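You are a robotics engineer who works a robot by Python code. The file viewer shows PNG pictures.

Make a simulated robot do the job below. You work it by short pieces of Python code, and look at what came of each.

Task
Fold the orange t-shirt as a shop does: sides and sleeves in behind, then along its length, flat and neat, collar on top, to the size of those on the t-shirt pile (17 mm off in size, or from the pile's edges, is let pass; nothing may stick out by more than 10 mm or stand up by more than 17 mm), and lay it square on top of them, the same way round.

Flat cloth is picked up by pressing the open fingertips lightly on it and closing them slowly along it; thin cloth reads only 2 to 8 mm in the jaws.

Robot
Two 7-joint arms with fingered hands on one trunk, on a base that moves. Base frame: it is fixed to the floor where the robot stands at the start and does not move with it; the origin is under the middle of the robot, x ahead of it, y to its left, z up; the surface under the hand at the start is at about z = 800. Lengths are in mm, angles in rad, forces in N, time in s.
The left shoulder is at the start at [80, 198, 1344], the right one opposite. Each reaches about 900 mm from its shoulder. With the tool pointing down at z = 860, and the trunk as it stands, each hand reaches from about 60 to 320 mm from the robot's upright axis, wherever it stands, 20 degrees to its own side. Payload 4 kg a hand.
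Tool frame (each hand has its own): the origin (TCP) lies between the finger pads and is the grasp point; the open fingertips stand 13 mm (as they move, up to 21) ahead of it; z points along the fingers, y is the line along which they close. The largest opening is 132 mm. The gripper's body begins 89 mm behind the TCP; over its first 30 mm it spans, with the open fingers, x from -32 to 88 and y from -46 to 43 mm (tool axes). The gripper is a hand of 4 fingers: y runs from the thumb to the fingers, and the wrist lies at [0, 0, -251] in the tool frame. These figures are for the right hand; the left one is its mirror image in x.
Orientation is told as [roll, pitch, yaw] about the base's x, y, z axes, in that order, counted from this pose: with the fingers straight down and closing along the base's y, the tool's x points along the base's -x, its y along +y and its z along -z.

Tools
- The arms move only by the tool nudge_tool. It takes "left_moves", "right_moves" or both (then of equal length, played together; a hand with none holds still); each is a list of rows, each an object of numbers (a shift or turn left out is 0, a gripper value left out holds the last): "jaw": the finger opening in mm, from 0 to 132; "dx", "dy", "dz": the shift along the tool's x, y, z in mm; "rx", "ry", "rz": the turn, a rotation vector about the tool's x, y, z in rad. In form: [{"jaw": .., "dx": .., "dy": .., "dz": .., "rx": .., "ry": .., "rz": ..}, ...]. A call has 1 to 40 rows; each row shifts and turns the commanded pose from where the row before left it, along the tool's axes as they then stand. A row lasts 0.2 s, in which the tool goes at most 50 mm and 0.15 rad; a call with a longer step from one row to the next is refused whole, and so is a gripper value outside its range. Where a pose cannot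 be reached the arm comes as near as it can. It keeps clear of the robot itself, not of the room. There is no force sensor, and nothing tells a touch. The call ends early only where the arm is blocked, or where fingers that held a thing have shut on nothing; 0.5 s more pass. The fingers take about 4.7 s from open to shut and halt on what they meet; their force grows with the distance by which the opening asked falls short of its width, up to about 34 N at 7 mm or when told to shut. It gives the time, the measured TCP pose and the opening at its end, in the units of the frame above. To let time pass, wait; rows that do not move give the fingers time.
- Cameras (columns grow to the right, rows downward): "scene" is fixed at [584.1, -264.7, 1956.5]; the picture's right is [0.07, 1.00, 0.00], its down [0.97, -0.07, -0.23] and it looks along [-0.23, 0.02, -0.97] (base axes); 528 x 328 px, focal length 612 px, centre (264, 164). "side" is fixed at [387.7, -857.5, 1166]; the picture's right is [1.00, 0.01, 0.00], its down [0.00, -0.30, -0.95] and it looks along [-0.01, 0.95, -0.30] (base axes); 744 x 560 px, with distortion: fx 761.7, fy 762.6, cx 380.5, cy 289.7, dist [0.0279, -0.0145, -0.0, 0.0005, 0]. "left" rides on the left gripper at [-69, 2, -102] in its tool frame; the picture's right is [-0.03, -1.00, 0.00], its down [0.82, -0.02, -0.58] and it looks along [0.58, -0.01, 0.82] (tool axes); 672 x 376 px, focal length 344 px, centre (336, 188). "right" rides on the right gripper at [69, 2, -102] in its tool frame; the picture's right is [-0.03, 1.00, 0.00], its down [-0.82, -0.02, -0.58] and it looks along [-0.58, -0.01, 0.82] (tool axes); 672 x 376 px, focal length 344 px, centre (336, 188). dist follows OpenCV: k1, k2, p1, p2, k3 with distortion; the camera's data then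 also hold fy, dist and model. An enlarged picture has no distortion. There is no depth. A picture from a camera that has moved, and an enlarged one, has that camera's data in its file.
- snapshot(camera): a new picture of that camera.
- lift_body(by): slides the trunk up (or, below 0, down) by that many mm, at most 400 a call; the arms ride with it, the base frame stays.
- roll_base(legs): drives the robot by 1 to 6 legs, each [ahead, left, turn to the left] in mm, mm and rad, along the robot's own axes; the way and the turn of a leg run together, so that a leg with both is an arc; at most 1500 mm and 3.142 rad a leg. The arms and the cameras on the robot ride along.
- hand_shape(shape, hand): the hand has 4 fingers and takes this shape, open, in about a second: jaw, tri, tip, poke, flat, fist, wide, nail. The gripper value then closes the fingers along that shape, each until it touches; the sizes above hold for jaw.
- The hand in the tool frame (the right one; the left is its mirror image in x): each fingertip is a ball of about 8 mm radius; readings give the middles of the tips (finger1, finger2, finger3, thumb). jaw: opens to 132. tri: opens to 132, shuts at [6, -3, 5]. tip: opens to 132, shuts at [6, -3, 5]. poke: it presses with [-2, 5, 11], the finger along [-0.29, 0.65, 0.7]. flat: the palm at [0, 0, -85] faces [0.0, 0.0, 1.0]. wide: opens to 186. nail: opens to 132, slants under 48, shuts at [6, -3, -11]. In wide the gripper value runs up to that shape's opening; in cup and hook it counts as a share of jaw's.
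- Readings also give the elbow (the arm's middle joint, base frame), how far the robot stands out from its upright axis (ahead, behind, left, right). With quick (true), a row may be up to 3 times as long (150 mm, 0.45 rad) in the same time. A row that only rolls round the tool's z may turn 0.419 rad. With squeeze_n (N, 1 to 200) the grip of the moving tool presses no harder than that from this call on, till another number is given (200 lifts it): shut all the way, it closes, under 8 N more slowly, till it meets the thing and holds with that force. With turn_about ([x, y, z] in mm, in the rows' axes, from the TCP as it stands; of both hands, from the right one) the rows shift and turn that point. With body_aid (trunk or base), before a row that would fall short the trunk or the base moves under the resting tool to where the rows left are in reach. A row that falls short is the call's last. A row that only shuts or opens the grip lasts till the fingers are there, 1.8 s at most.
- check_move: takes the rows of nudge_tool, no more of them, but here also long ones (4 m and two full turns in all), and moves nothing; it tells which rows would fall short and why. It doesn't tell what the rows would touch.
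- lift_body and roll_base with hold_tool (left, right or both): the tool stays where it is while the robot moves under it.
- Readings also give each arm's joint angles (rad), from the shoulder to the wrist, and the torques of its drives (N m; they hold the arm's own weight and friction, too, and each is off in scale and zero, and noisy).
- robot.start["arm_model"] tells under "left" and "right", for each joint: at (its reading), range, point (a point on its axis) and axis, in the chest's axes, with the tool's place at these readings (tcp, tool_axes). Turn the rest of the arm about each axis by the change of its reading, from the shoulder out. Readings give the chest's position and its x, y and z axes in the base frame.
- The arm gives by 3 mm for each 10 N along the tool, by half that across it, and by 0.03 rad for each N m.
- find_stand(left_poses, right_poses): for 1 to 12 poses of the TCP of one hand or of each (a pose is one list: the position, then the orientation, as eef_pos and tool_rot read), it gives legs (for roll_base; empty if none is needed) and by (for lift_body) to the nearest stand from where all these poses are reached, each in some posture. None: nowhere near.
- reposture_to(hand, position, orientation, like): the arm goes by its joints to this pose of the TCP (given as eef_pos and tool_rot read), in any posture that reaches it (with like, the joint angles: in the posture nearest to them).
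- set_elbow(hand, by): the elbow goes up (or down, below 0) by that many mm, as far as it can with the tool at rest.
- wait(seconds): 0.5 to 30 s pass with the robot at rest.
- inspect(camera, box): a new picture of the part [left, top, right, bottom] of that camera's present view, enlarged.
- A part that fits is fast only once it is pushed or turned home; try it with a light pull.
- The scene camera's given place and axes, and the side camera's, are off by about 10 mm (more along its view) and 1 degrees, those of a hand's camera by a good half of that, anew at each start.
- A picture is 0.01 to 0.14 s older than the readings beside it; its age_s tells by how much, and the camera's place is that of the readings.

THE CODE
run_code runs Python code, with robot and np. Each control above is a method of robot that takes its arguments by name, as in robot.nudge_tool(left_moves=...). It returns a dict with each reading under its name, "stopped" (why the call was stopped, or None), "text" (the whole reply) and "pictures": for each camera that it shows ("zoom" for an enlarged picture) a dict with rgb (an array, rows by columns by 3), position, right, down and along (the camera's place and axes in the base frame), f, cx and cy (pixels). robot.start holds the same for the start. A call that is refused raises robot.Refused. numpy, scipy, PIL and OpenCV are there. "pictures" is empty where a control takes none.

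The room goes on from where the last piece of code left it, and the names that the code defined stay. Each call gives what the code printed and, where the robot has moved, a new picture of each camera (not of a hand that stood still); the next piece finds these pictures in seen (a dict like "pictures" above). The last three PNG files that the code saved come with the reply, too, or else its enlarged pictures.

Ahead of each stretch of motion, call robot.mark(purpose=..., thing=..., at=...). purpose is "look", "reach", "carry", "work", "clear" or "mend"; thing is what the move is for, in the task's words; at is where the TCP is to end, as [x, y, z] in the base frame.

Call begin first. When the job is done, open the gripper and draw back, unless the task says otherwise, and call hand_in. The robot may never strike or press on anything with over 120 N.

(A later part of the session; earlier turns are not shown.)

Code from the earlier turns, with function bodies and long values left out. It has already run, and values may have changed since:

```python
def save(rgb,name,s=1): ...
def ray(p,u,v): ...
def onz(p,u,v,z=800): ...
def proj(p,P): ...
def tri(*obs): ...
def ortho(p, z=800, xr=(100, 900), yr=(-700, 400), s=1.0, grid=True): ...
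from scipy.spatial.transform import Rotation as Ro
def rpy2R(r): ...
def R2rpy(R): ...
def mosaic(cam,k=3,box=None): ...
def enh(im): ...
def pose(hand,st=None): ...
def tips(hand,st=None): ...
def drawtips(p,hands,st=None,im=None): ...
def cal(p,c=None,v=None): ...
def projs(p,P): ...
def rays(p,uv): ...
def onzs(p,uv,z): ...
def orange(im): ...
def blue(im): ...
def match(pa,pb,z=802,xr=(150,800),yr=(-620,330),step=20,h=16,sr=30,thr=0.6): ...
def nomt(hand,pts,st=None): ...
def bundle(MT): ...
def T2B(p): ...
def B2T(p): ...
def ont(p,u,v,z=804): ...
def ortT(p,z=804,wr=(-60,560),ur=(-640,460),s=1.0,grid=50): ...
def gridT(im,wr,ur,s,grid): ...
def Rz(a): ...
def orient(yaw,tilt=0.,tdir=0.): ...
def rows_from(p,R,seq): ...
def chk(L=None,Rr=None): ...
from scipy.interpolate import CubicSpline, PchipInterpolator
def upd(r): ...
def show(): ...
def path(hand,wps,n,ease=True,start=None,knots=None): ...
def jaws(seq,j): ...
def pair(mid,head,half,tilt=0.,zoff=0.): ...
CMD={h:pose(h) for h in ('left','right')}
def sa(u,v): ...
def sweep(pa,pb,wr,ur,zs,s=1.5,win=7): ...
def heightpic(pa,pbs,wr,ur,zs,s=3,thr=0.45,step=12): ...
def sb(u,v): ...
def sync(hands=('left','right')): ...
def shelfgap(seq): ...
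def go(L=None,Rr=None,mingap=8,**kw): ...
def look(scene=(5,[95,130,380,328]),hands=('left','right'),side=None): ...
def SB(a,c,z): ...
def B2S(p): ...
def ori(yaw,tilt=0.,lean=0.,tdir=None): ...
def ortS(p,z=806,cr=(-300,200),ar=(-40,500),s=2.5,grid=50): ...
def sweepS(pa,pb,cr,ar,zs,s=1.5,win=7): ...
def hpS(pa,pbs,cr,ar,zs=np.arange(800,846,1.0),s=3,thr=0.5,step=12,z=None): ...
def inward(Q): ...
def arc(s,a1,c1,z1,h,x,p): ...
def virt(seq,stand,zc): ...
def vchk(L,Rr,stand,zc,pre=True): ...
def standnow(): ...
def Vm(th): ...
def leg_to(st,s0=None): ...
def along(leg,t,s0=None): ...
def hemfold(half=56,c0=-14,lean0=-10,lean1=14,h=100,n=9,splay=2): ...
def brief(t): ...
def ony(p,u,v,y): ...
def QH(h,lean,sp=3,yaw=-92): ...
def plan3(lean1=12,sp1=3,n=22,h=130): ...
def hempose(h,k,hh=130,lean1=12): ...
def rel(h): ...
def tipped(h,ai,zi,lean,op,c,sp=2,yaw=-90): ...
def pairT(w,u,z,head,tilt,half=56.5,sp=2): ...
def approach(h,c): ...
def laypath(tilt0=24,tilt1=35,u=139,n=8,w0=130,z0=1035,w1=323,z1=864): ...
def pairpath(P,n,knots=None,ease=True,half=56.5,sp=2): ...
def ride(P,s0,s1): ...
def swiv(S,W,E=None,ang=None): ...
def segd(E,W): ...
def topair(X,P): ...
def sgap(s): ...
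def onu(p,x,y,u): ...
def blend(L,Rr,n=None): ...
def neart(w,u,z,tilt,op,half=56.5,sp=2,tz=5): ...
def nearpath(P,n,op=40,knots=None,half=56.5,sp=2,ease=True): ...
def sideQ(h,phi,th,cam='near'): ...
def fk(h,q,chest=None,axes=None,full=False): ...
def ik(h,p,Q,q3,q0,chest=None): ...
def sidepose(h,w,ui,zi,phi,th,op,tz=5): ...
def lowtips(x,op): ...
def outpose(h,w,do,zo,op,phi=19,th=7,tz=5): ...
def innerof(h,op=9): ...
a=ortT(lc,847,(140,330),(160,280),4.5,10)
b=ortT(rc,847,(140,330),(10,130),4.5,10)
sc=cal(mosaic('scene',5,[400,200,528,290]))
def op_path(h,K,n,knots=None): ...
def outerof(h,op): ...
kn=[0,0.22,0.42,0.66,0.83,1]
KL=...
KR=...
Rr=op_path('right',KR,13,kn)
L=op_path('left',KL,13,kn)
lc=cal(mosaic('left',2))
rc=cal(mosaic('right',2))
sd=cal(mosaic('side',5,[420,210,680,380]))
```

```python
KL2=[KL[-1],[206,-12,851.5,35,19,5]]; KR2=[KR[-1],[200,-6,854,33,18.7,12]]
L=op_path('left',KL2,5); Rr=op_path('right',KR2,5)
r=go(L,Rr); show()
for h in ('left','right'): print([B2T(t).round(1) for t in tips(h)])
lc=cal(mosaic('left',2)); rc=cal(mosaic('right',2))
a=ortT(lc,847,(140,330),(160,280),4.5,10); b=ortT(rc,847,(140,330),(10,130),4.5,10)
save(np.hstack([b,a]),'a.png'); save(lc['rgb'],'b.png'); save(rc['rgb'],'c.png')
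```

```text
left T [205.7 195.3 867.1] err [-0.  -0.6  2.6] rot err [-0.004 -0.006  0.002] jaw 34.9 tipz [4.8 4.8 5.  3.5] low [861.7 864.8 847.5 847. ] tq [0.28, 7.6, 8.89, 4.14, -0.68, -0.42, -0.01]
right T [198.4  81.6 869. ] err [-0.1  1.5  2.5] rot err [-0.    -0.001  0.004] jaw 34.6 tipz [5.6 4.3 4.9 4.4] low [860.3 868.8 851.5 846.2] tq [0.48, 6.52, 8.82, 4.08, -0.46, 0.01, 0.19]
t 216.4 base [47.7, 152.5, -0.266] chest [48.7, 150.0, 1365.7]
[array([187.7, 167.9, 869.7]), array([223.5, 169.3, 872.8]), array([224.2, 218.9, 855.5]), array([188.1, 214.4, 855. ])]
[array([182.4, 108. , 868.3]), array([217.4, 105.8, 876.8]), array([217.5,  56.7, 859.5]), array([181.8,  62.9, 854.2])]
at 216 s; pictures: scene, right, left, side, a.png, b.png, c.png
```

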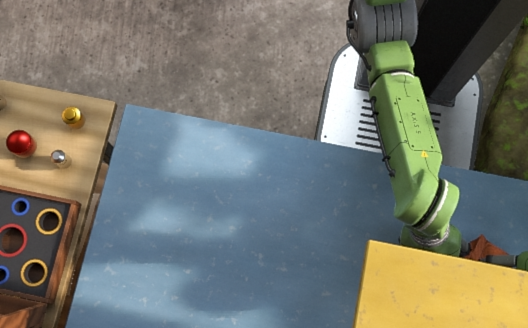

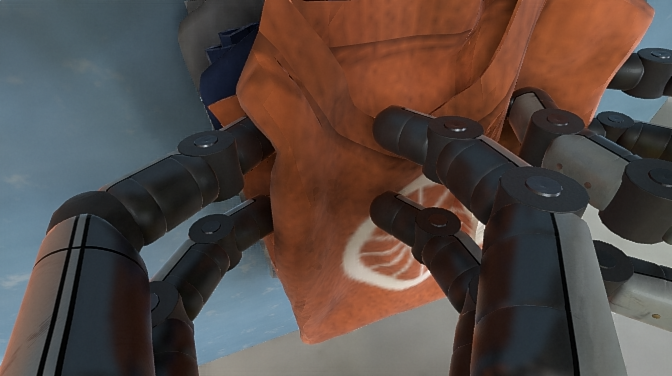

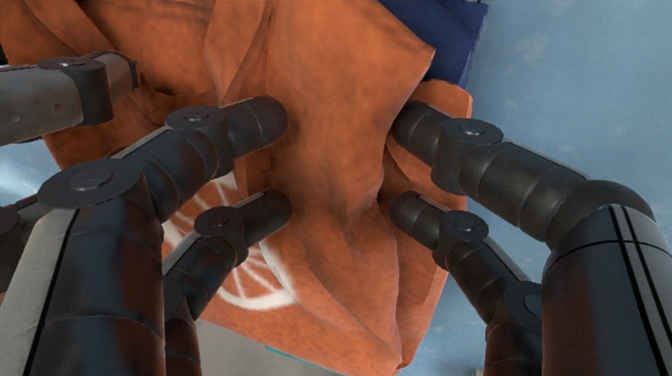

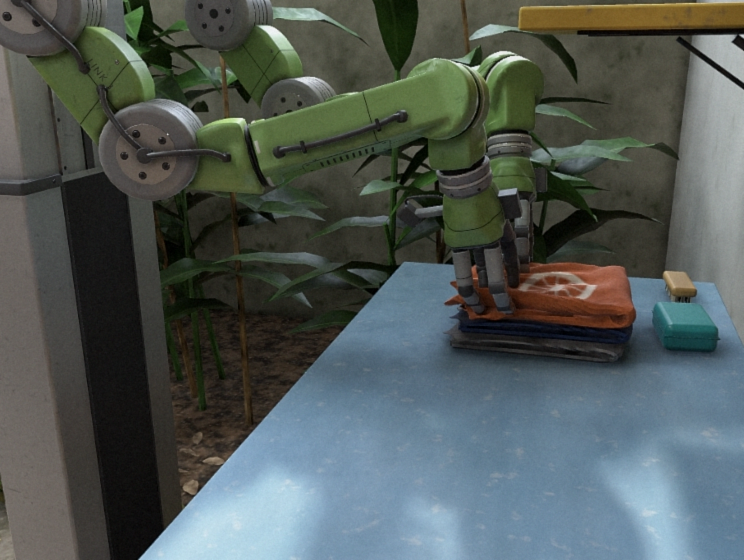

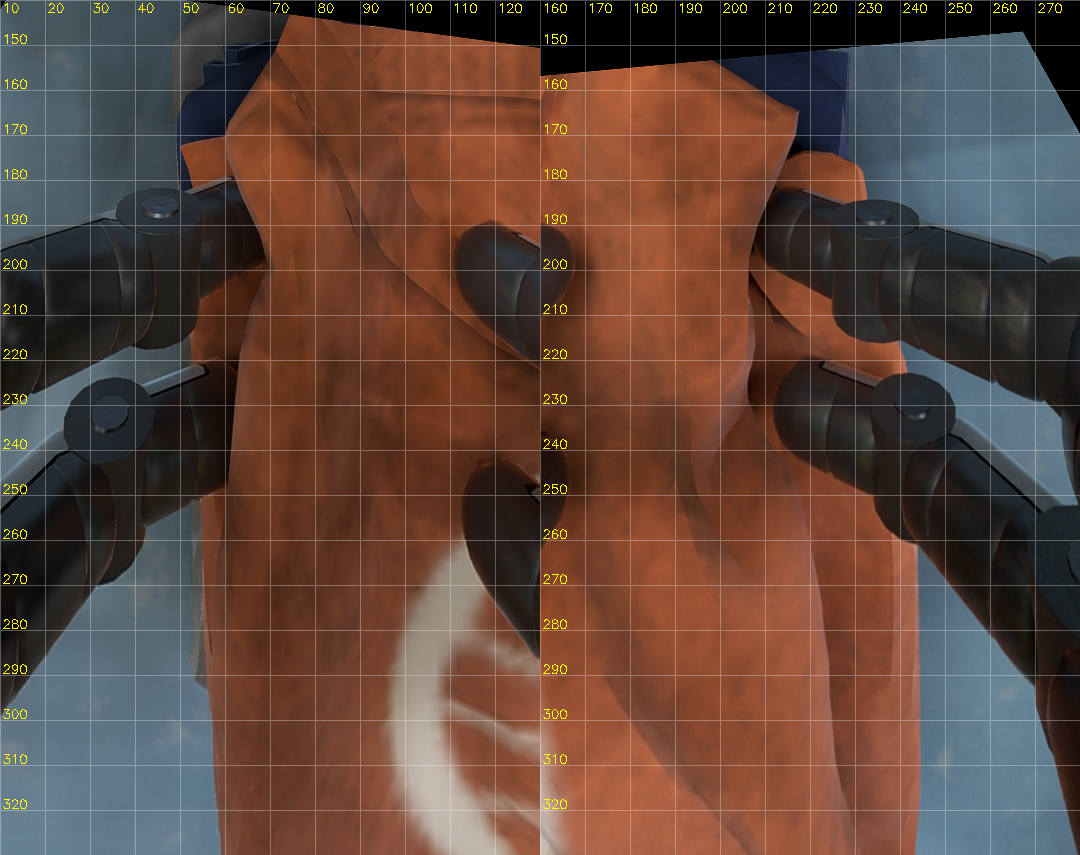

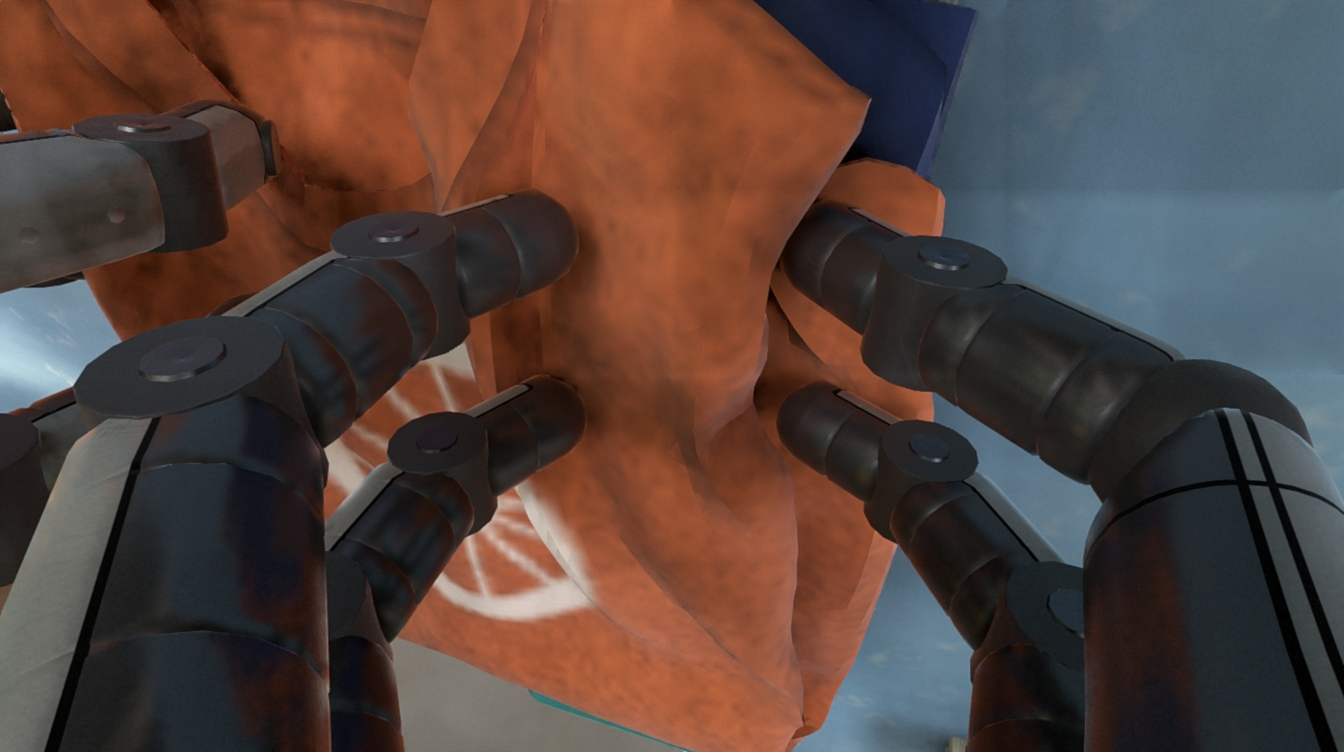

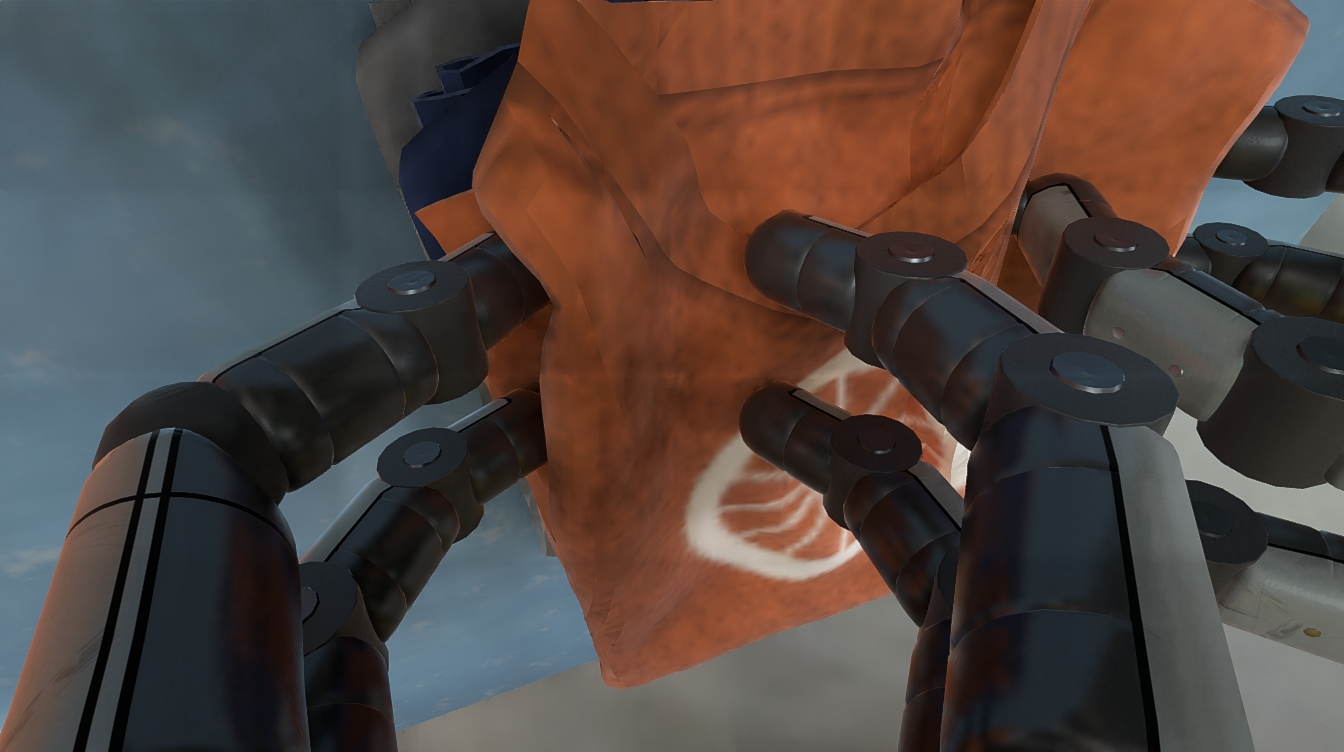

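```python
r=robot.snapshot(camera='side'); upd(r); show()
KL3=[KL2[-1],[206,-12,857,35,19,7],[206,-8,861,35,19,8],[206,8,862,35,19,8.5],[206,24,862,35,19,8.5]]
KR3=[KR2[-1],[200,-6,859,33,18.7,12],[200,-3,863,33,18.7,12],[200,10,864,33,18.7,12],[200,24,864,33,18.7,12]]
kn=[0,0.2,0.4,0.7,1]
L=op_path('left',KL3,10,kn); Rr=op_path('right',KR3,10,kn); print(min(shelfgap(L)),min(sgap(x) for x in L))
robot.mark(purpose='mend',thing='orange t-shirt',at=[float(x) for x in L[-1][0]])
r=go(L,Rr); show()
for h in ('left','right'): print([B2T(t).round(1) for t in tips(h)])
lc=cal(mosaic('left',2)); rc=cal(mosaic('right',2)); sd=cal(mosaic('side',5,[420,210,680,380]))
a=ortT(lc,847,(140,360),(160,280),4.5,10); b=ortT(rc,847,(140,360),(10,130),4.5,10)
save(np.hstack([b,a]),'a.png'); save(np.hstack([rc['rgb'],lc['rgb']]),'b.png',0.7); save(sd['rgb'],'c.png')
```

```text
left T [205.7 195.3 867.1] err [-0.  -0.6  2.6] rot err [-0.004 -0.006  0.002] jaw 34.9 tipz [4.8 4.8 5.  3.5] low [861.7 864.8 847.5 847. ] tq [0.28, 7.6, 8.89, 4.14, -0.68, -0.42, -0.01]
right T [198.4  81.6 869. ] err [-0.1  1.5  2.5] rot err [-0.    -0.001  0.004] jaw 34.6 tipz [5.6 4.3 4.9 4.4] low [860.3 868.8 851.5 846.2] tq [0.48, 6.52, 8.82, 4.08, -0.46, 0.01, 0.19]
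t 216.4 base [47.7, 152.5, -0.266] chest [48.7, 150.0, 1365.7]
17 27
left T [204.9 232.9 874.7] err [-0.   1.2 -0.3] rot err [0.002 0.002 0.002] jaw 34.6 tipz [4.7 5.2 5.4 4.8] low [868.  872.3 856.1 851.8] tq [-0.52, 9.96, 11.36, 6.67, 0.32, 0.19, 0.11]
right T [198.6  51.7 876.6] err [0.  1.5 0.1] rot err [-0.    -0.001  0.005] jaw 33.5 tipz [4.8 5.2 4.6 5.3] low [868.3 875.1 860.2 852.3] tq [-0.61, 7.89, 10.6, 5.54, 0.1, 0.04, 0.27]
t 219.0 base [47.7, 152.5, -0.266] chest [50.2, 150.3, 1365.5]
[array([188.1, 206.7, 876. ]), array([224. , 208.9, 880.3]), array([223.4, 255.7, 864.1]), array([188.2, 253.9, 859.8])]
[array([181.6,  77.3, 876.3]), array([216.7,  75.6, 883.1]), array([217.5,  29. , 868.2]), array([181.6,  31.7, 860.3])]
at 219 s; pictures: scene, right, left, side, a.png, b.png, c.png
```

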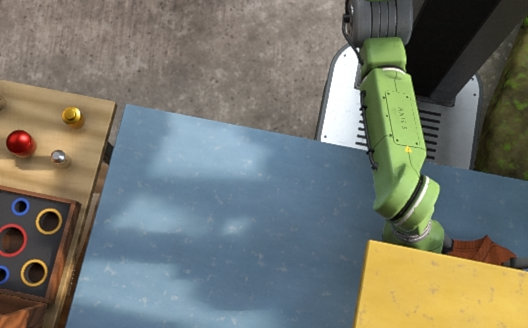

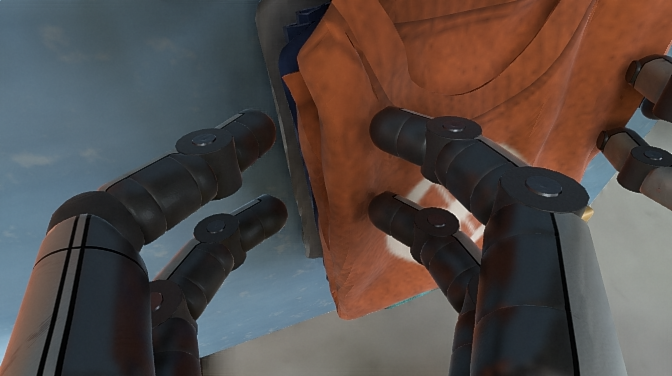

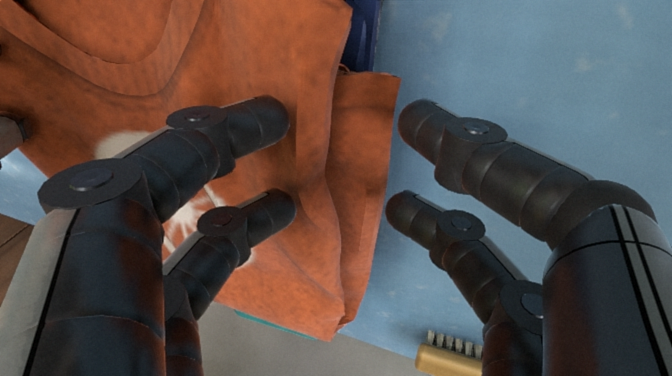

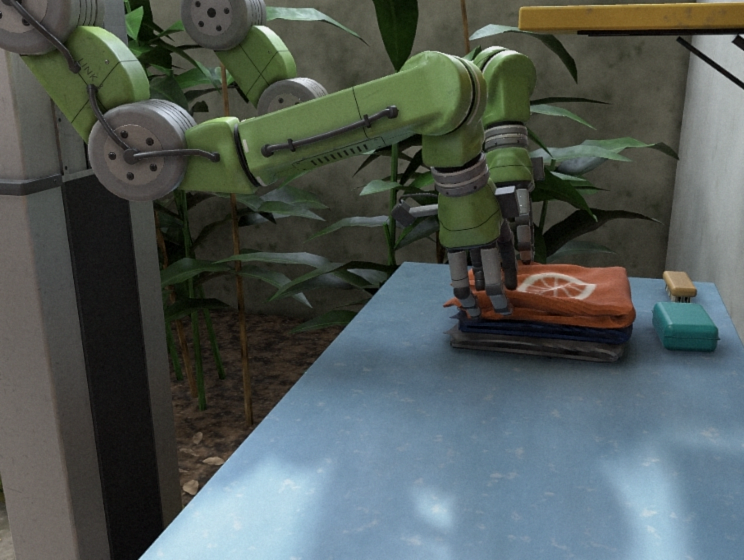

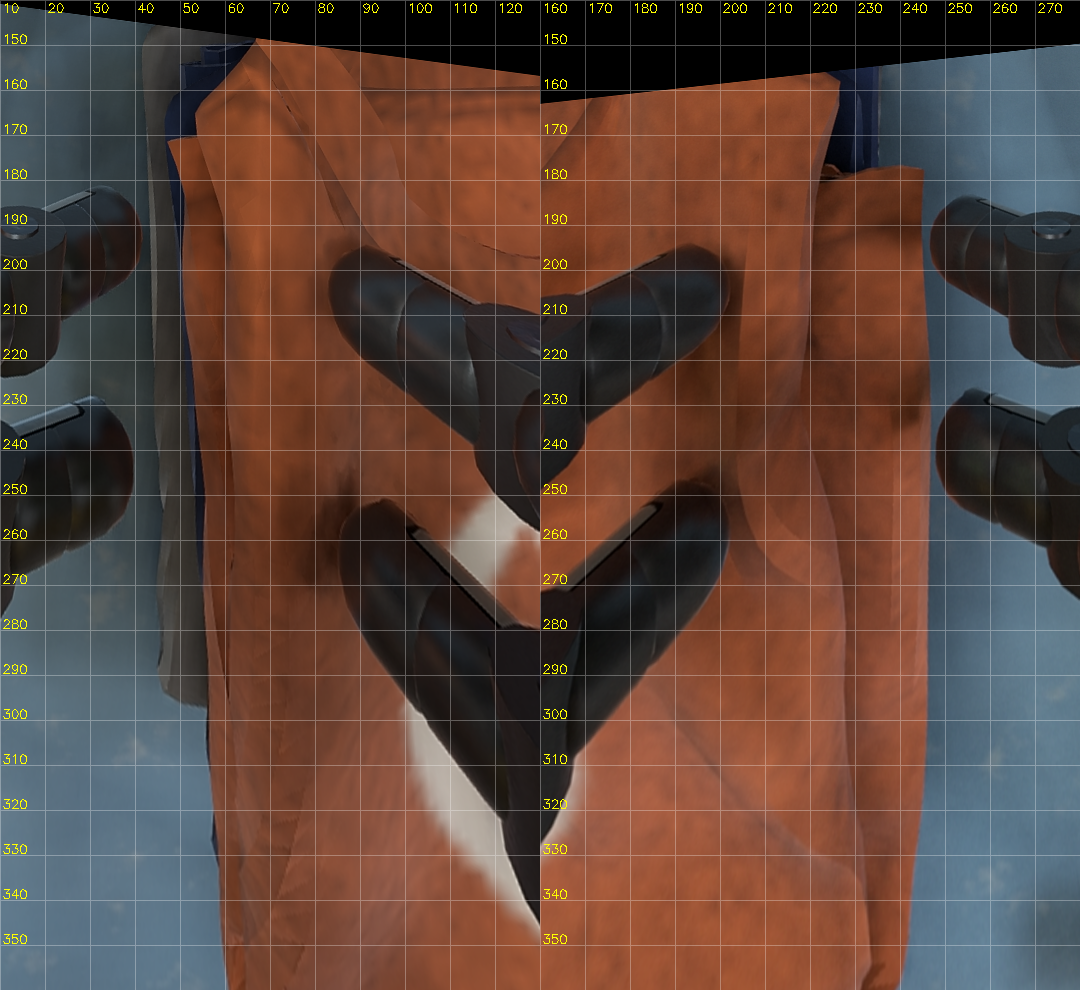

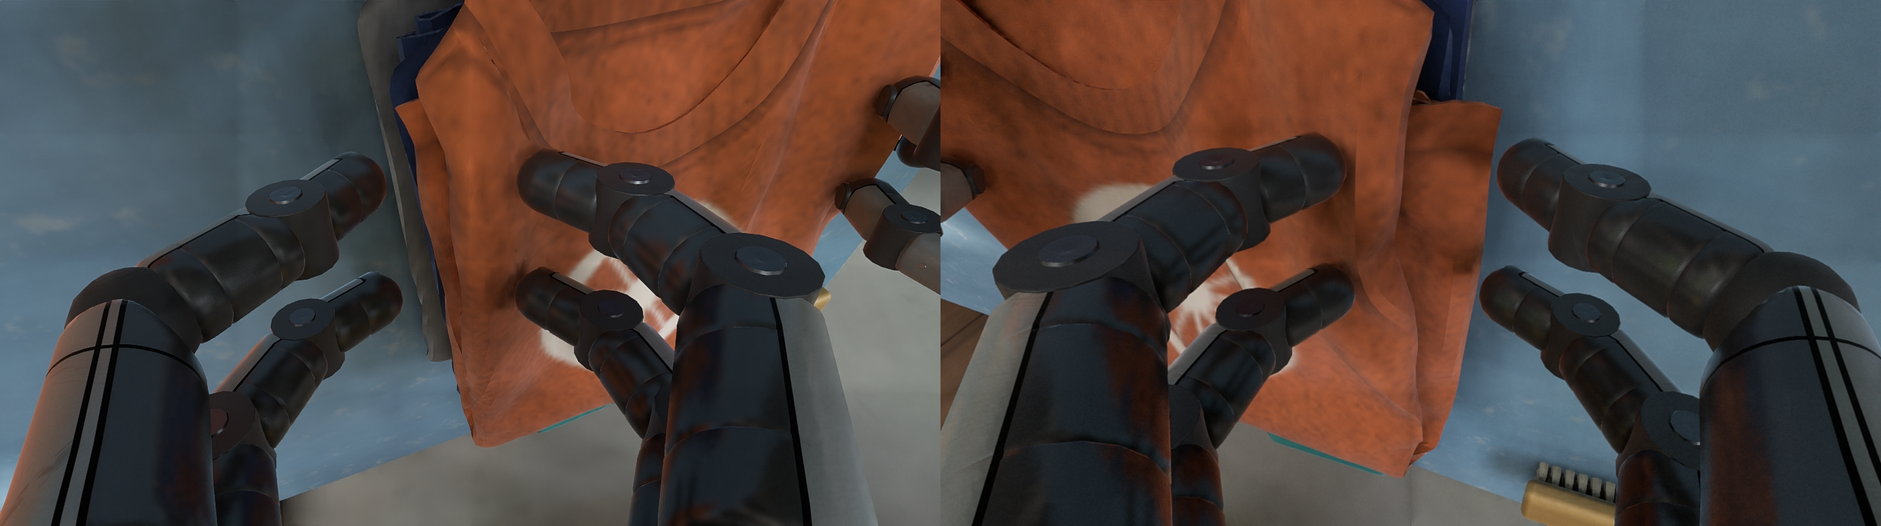

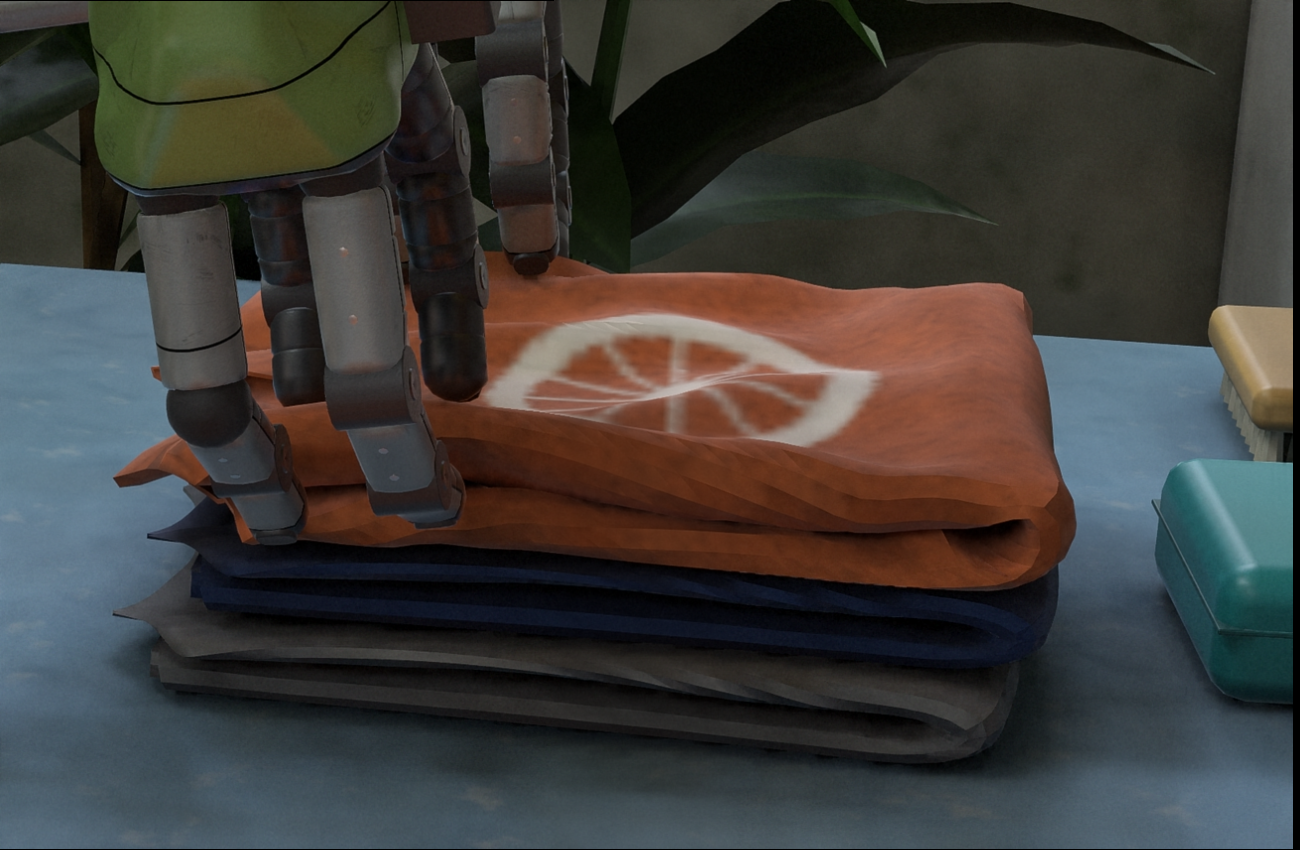

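```python
import os,glob
out=[]
for k,v in list(globals().items()):
    if isinstance(v,dict) and 'rgb' in v: out.append((k,v.get('cam'),np.asarray(v['rgb']).shape))
    elif isinstance(v,dict) and any(isinstance(x,dict) and 'rgb' in x for x in v.values()): out.append((k,'dict',list(v.keys())[:12]))
    elif isinstance(v,list) and v and isinstance(v[0],dict) and 'rgb' in v[0]: out.append((k,'list',len(v)))
print(out); print(sorted(glob.glob('*.png')))
```

```text
[('seen', 'dict', ['scene', 'right', 'left', 'side']), ('S0', 'dict', ['scene', 'right', 'left', 'side']), ('M0', 'dict', ['scene', 'side', 'right', 'left']), ('C0', 'dict', ['scene', 'side', 'right', 'left']), ('M1', 'dict', ['left', 'right']), ('M2', 'dict', ['scene', 'side', 'right', 'left']), ('C2', 'dict', ['scene', 'side', 'right', 'left']), ('sc', 'scene', (450, 640, 3)), ('lf', 'left', (640, 680, 3)), ('rt', 'right', (1080, 780, 3)), ('M3', 'dict', ['side', 'right', 'left', 'scene']), ('C3', 'dict', ['side', 'right', 'left', 'scene']), ('PILEV', 'list', 1), ('M4', 'dict', ['scene', 'side']), ('EMPTY', 'scene', (984, 1584, 3)), ('M5', 'dict', ['scene', 'right', 'left']), ('C5', 'dict', ['scene', 'right', 'left']), ('M6', 'dict', ['scene', 'right', 'side']), ('C6', 'dict', ['scene', 'right', 'side']), ('M7', 'dict', ['scene', 'right']), ('C7', 'dict', ['scene', 'right']), ('C8', 'dict', ['scene', 'left', 'right', 'side']), ('C9', 'dict', ['right', 'left', 'scene', 'side']), ('PS', 'side', (612, 1260, 3)), ('PC', 'scene', (360, 780, 3)), ('C10', 'dict', ['right', 'left', 'scene', 'side']), ('sd', 'side', (850, 1300, 3)), ('C11', 'dict', ['left', 'scene', 'side']), ('C12', 'dict', ['right', 'left', 'scene', 'side']), ('lc', 'left', (752, 1344, 3)), ('rc', 'right', (752, 1344, 3)), ('LP0', 'left', (752, 1344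, 3)), ('RP0', 'right', (752, 1344, 3)), ('SD1', 'side', (850, 1300, 3)), ('LP3', 'left', (752, 1344, 3)), ('RP3', 'right', (752, 1344, 3)), ('SD3', 'side', (850, 1300, 3)), ('LP5', 'left', (752, 1344, 3)), ('RP5', 'right', (752, 1344, 3)), ('SD5', 'side', (850, 1300, 3))]
['a.png', 'b.png', 'c.png', 'floor_left.png', 'floor_scene.png', 'm_left.png', 'm_right.png', 'm_scene.png', 'm_side.png', 'o_right.png', 'o_scene.png', 'o_side.png', 'tex.png']
at 219 s; pictures: none, as the robot has not moved
```

```python
ims=[]
for nm in ('C9','C10','C11','C12'):
    p=globals()[nm]['scene']
    ims.append(ortS(p,808,(-260,160),(-20,500),1.4,50))
save(np.vstack([np.hstack(ims[:2]),np.hstack(ims[2:])]),'a.png')
```

```text
at 219 s; pictures: a.png
```

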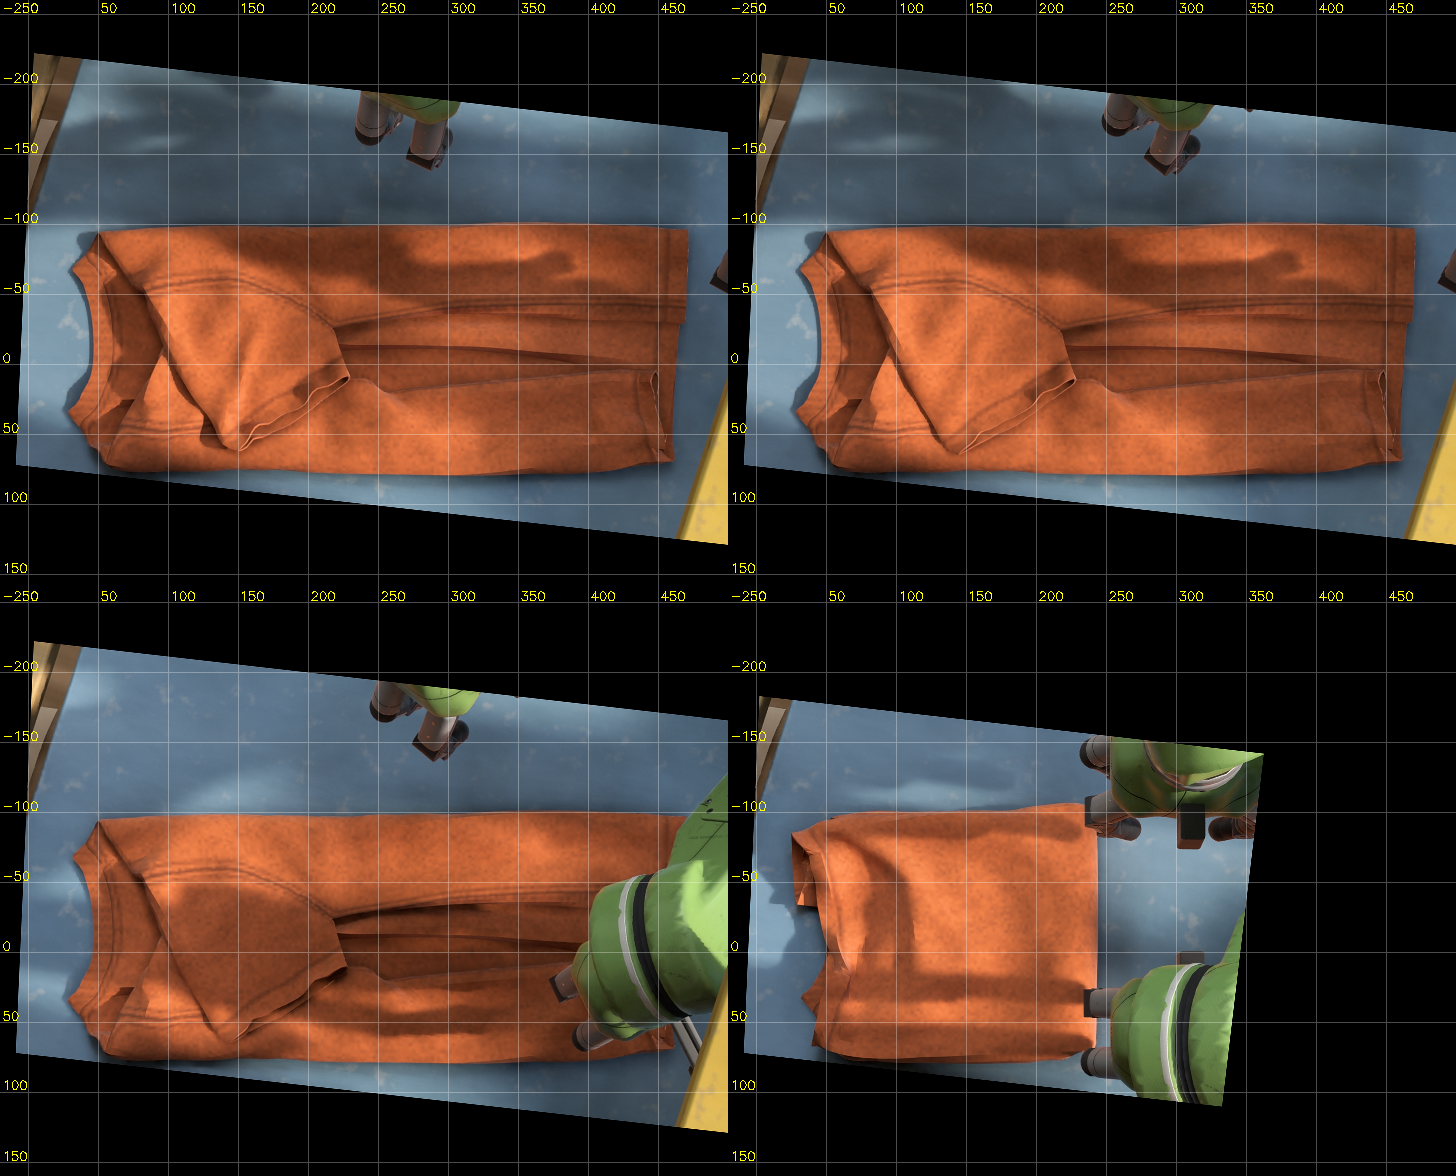

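```python
def fing(h,w,ui,z,tilt=45,op=40,sp=2):
    """pose with the inner near fingertip (the one toward the packet's middle) at (w,ui,z)"""
    s=1 if h=='left' else -1; Q=pairT(w,ui,z,0,tilt,56.5,sp)[0 if h=='left' else 1][1]
    e=T2B([0,1,0])-T2B([0,0,0]); xo=Q[:,0]*np.sign(Q[:,0]@e*s)
    return (T2B([w,ui,z])+xo*18-Q[:,1]*(op/2+8)-Q[:,2]*5,Q)
A={}; HV={'left':fing('left',258,237,884),'right':fing('right',258,100,900)}
for h in ('left','right'):
    s=1 if h=='left' else -1
    up=outpose(h,205 if h=='left' else 200,25,884,35,phi=15,th=22)
    mid=(T2B([240,142+s*(98 if h=='left' else 82),925]),Ro.from_matrix([up[1],HV[h][1]]).mean().as_matrix())
    A[h]=jaws(path(h,[up,mid,HV[h]],18),40)
    print(h,[sgap(x) for x in A[h]],[round(lowtips(x,40)[:,2].min()-8) for x in A[h]])
robot.mark(purpose='mend',thing='orange t-shirt',at=[float(x) for x in HV['left'][0]])
r=go(A['left'],A['right']); show()
for h in ('left','right'): print([B2T(t).round(1) for t in tips(h)])
lc=cal(mosaic('left',2)); rc=cal(mosaic('right',2)); sd=cal(mosaic('side',5,[420,210,680,380]))
save(lc['rgb'],'a.png'); save(rc['rgb'],'b.png'); save(sd['rgb'],'c.png')
```

```text
left [38, 52, 71, 73, 72, 70, 68, 66, 66, 68, 71, 75, 79, 84, 89, 93, 97, 101] [856, 862, 868, 875, 882, 890, 895, 897, 897, 896, 894, 892, 889, 886, 883, 880, 878, 875]
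right [55, 68, 78, 77, 75, 73, 70, 67, 66, 68, 71, 74, 78, 81, 85, 88, 91, 93] [858, 865, 871, 878, 886, 893, 896, 897, 897, 896, 894, 893, 892, 892, 892, 891, 891, 891]
left T [274.6 256.1 907.3] err [0.1 0.9 0.4] rot err [-0.002 -0.001  0.001] jaw 40.0 tipz [6.  5.1 6.1 5.6] low [874.8 876.5 915.4 914.9] tq [-0.17, 6.29, 10.25, 7.17, 0.06, -0.72, 0.05]
right T [273.7  82.8 923.7] err [-0.7  1.2  0.8] rot err [-0.001 -0.003 -0.001] jaw 41.0 tipz [5.2 4.8 6.3 5. ] low [892.  893.4 931.9 931.7] tq [0.07, 7.3, 11.42, 6.51, -0.42, -0.64, 0.19]
t 223.7 base [47.7, 152.5, -0.266] chest [49.8, 150.6, 1365.5]
[array([259.6, 274.1, 882.8]), array([258.2, 238.2, 884.5]), array([298.3, 236.9, 923.4]), array([299. , 273.7, 922.9])]
[array([258.4,  64.9, 900. ]), array([257.4, 101.1, 901.4]), array([297.7, 101.5, 939.9]), array([297.6,  63.6, 939.7])]
at 224 s; pictures: scene, right, left, side, a.png, b.png, c.png
```

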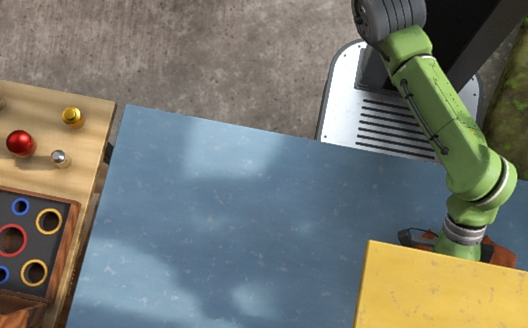

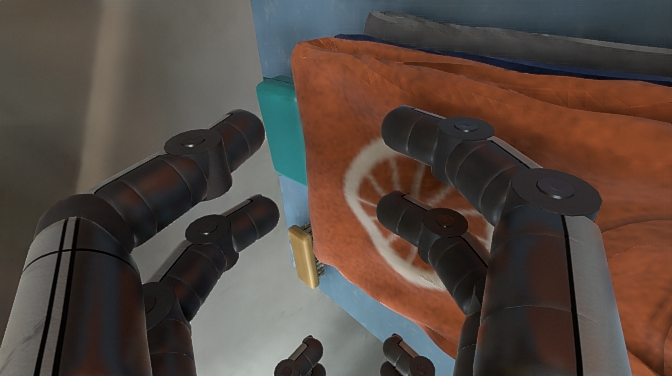

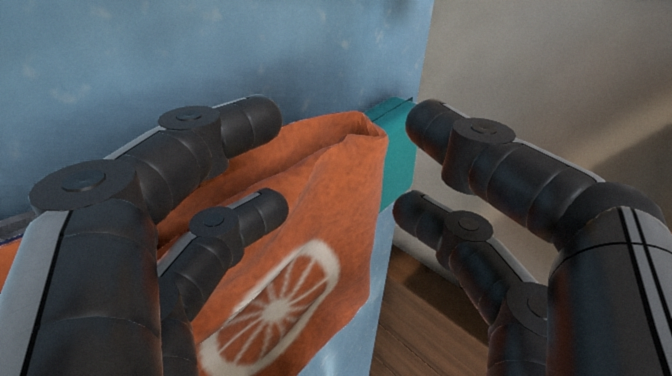

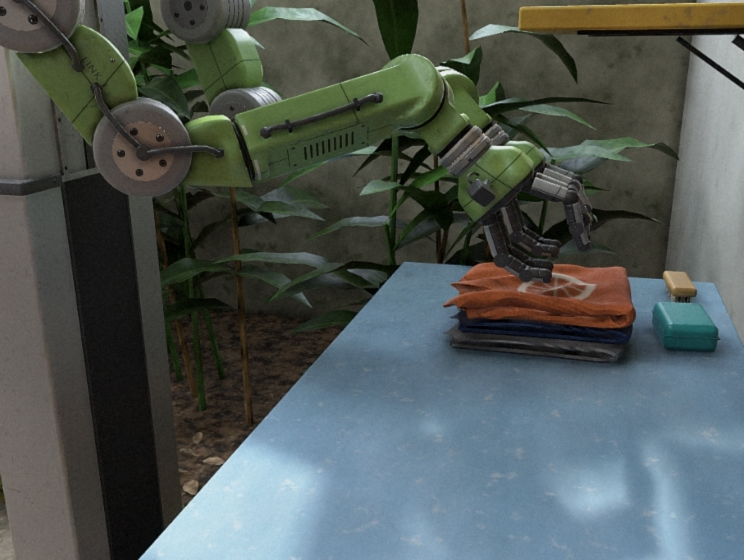

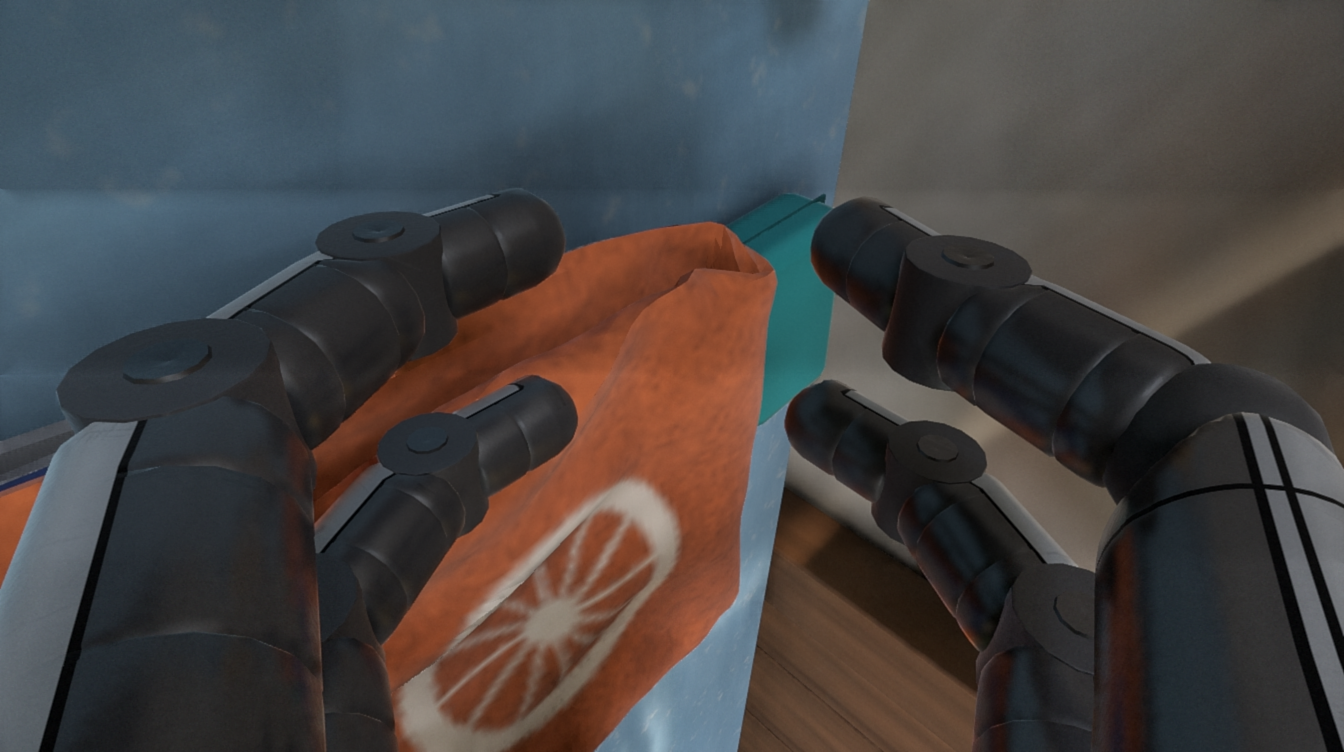

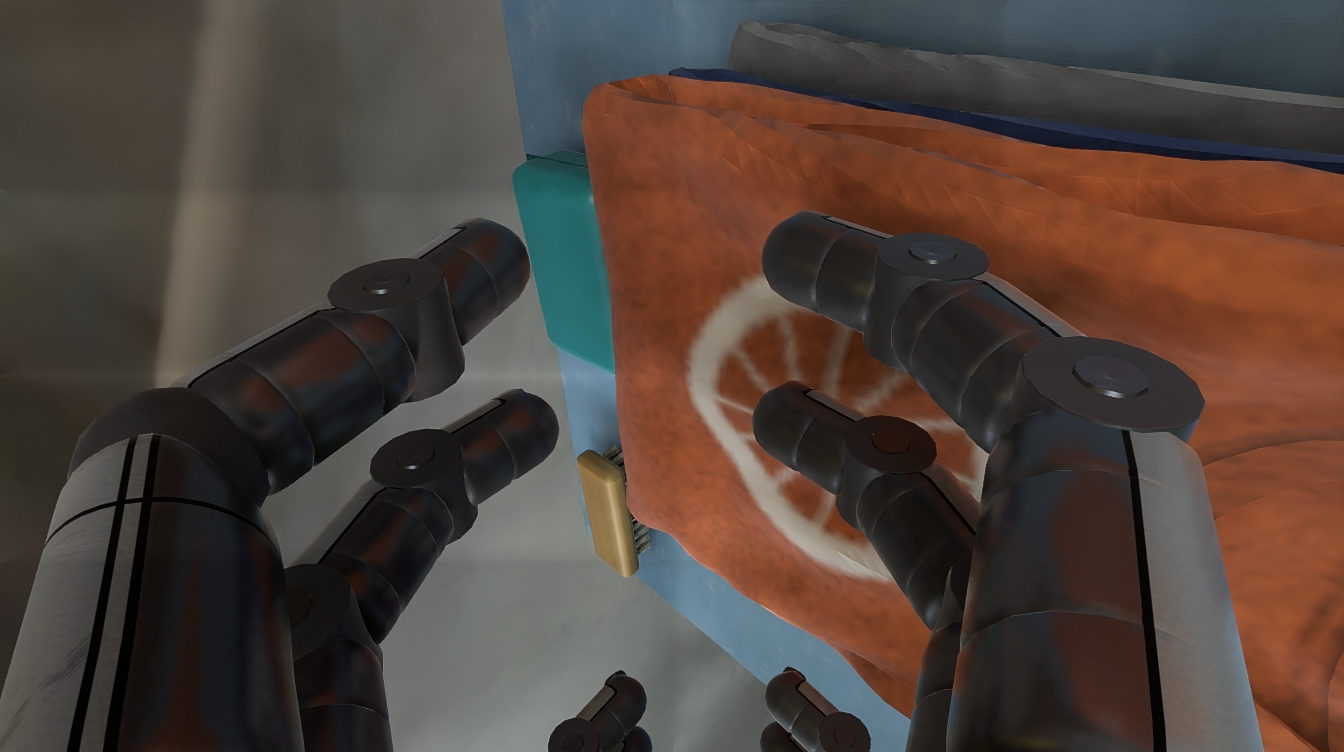

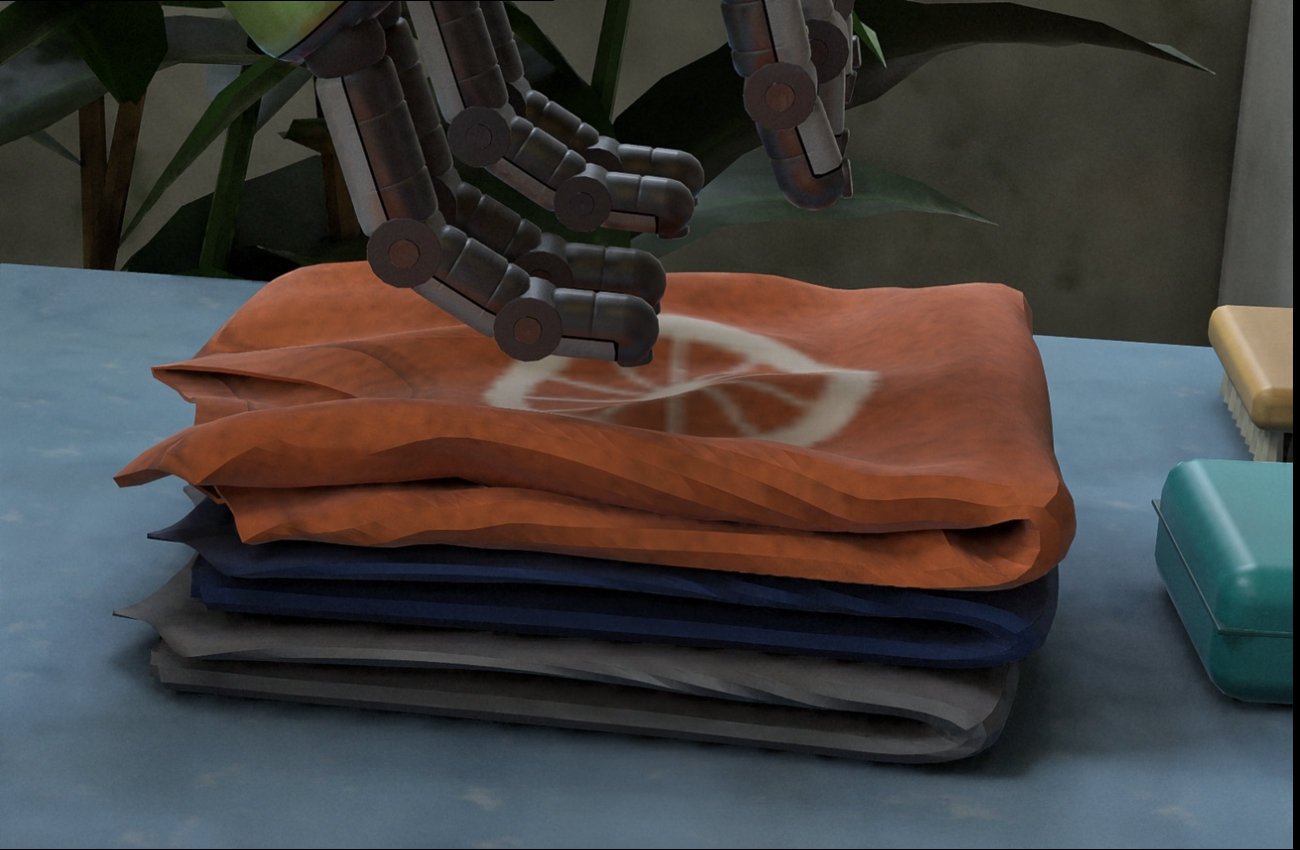

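```python
L=path('left',[fing('left',258,237,855)],4)
L+=path('left',[fing('left',258,211,855.5)],7,start=L[-1])
robot.mark(purpose='mend',thing='orange t-shirt',at=[float(x) for x in L[-1][0]])
r=go(L,None); show()
print([B2T(t).round(1) for t in tips('left')])
lc=cal(mosaic('left',2)); sd=cal(mosaic('side',5,[420,210,680,380]))
save(lc['rgb'],'a.png'); save(ortT(lc,848,(170,380),(160,280),4.5,10),'b.png'); save(sd['rgb'],'c.png'); print(B2T(lc['position']))
```

```text
left T [274.8 229.8 878.2] err [ 0.2  0.6 -0.2] rot err [-0.001 -0.001  0.001] jaw 40.0 tipz [6.  5.1 6.1 5.6] low [845.8 847.4 886.3 885.8] tq [-0.89, 6.05, 10.18, 6.84, 0.14, -0.63, 0.03]
right T [273.6  82.8 923.8] err [-0.8  1.2  0.9] rot err [-0.001 -0.003 -0.001] jaw 41.0 tipz [5.2 4.8 6.3 5. ] low [892.1 893.5 932.  931.8] tq [-0.19, 7.51, 11.16, 6.26, -0.46, -0.65, 0.21]
t 226.3 base [47.7, 152.5, -0.266] chest [49.7, 150.5, 1365.5]
[array([259.8, 247.9, 853.8]), array([258.4, 211.9, 855.4]), array([298.5, 210.6, 894.3]), array([299.2, 247.4, 893.8])]
[202.70191697 298.98878802 943.40417964]
at 226 s; pictures: scene, left, side, a.png, b.png, c.png
```

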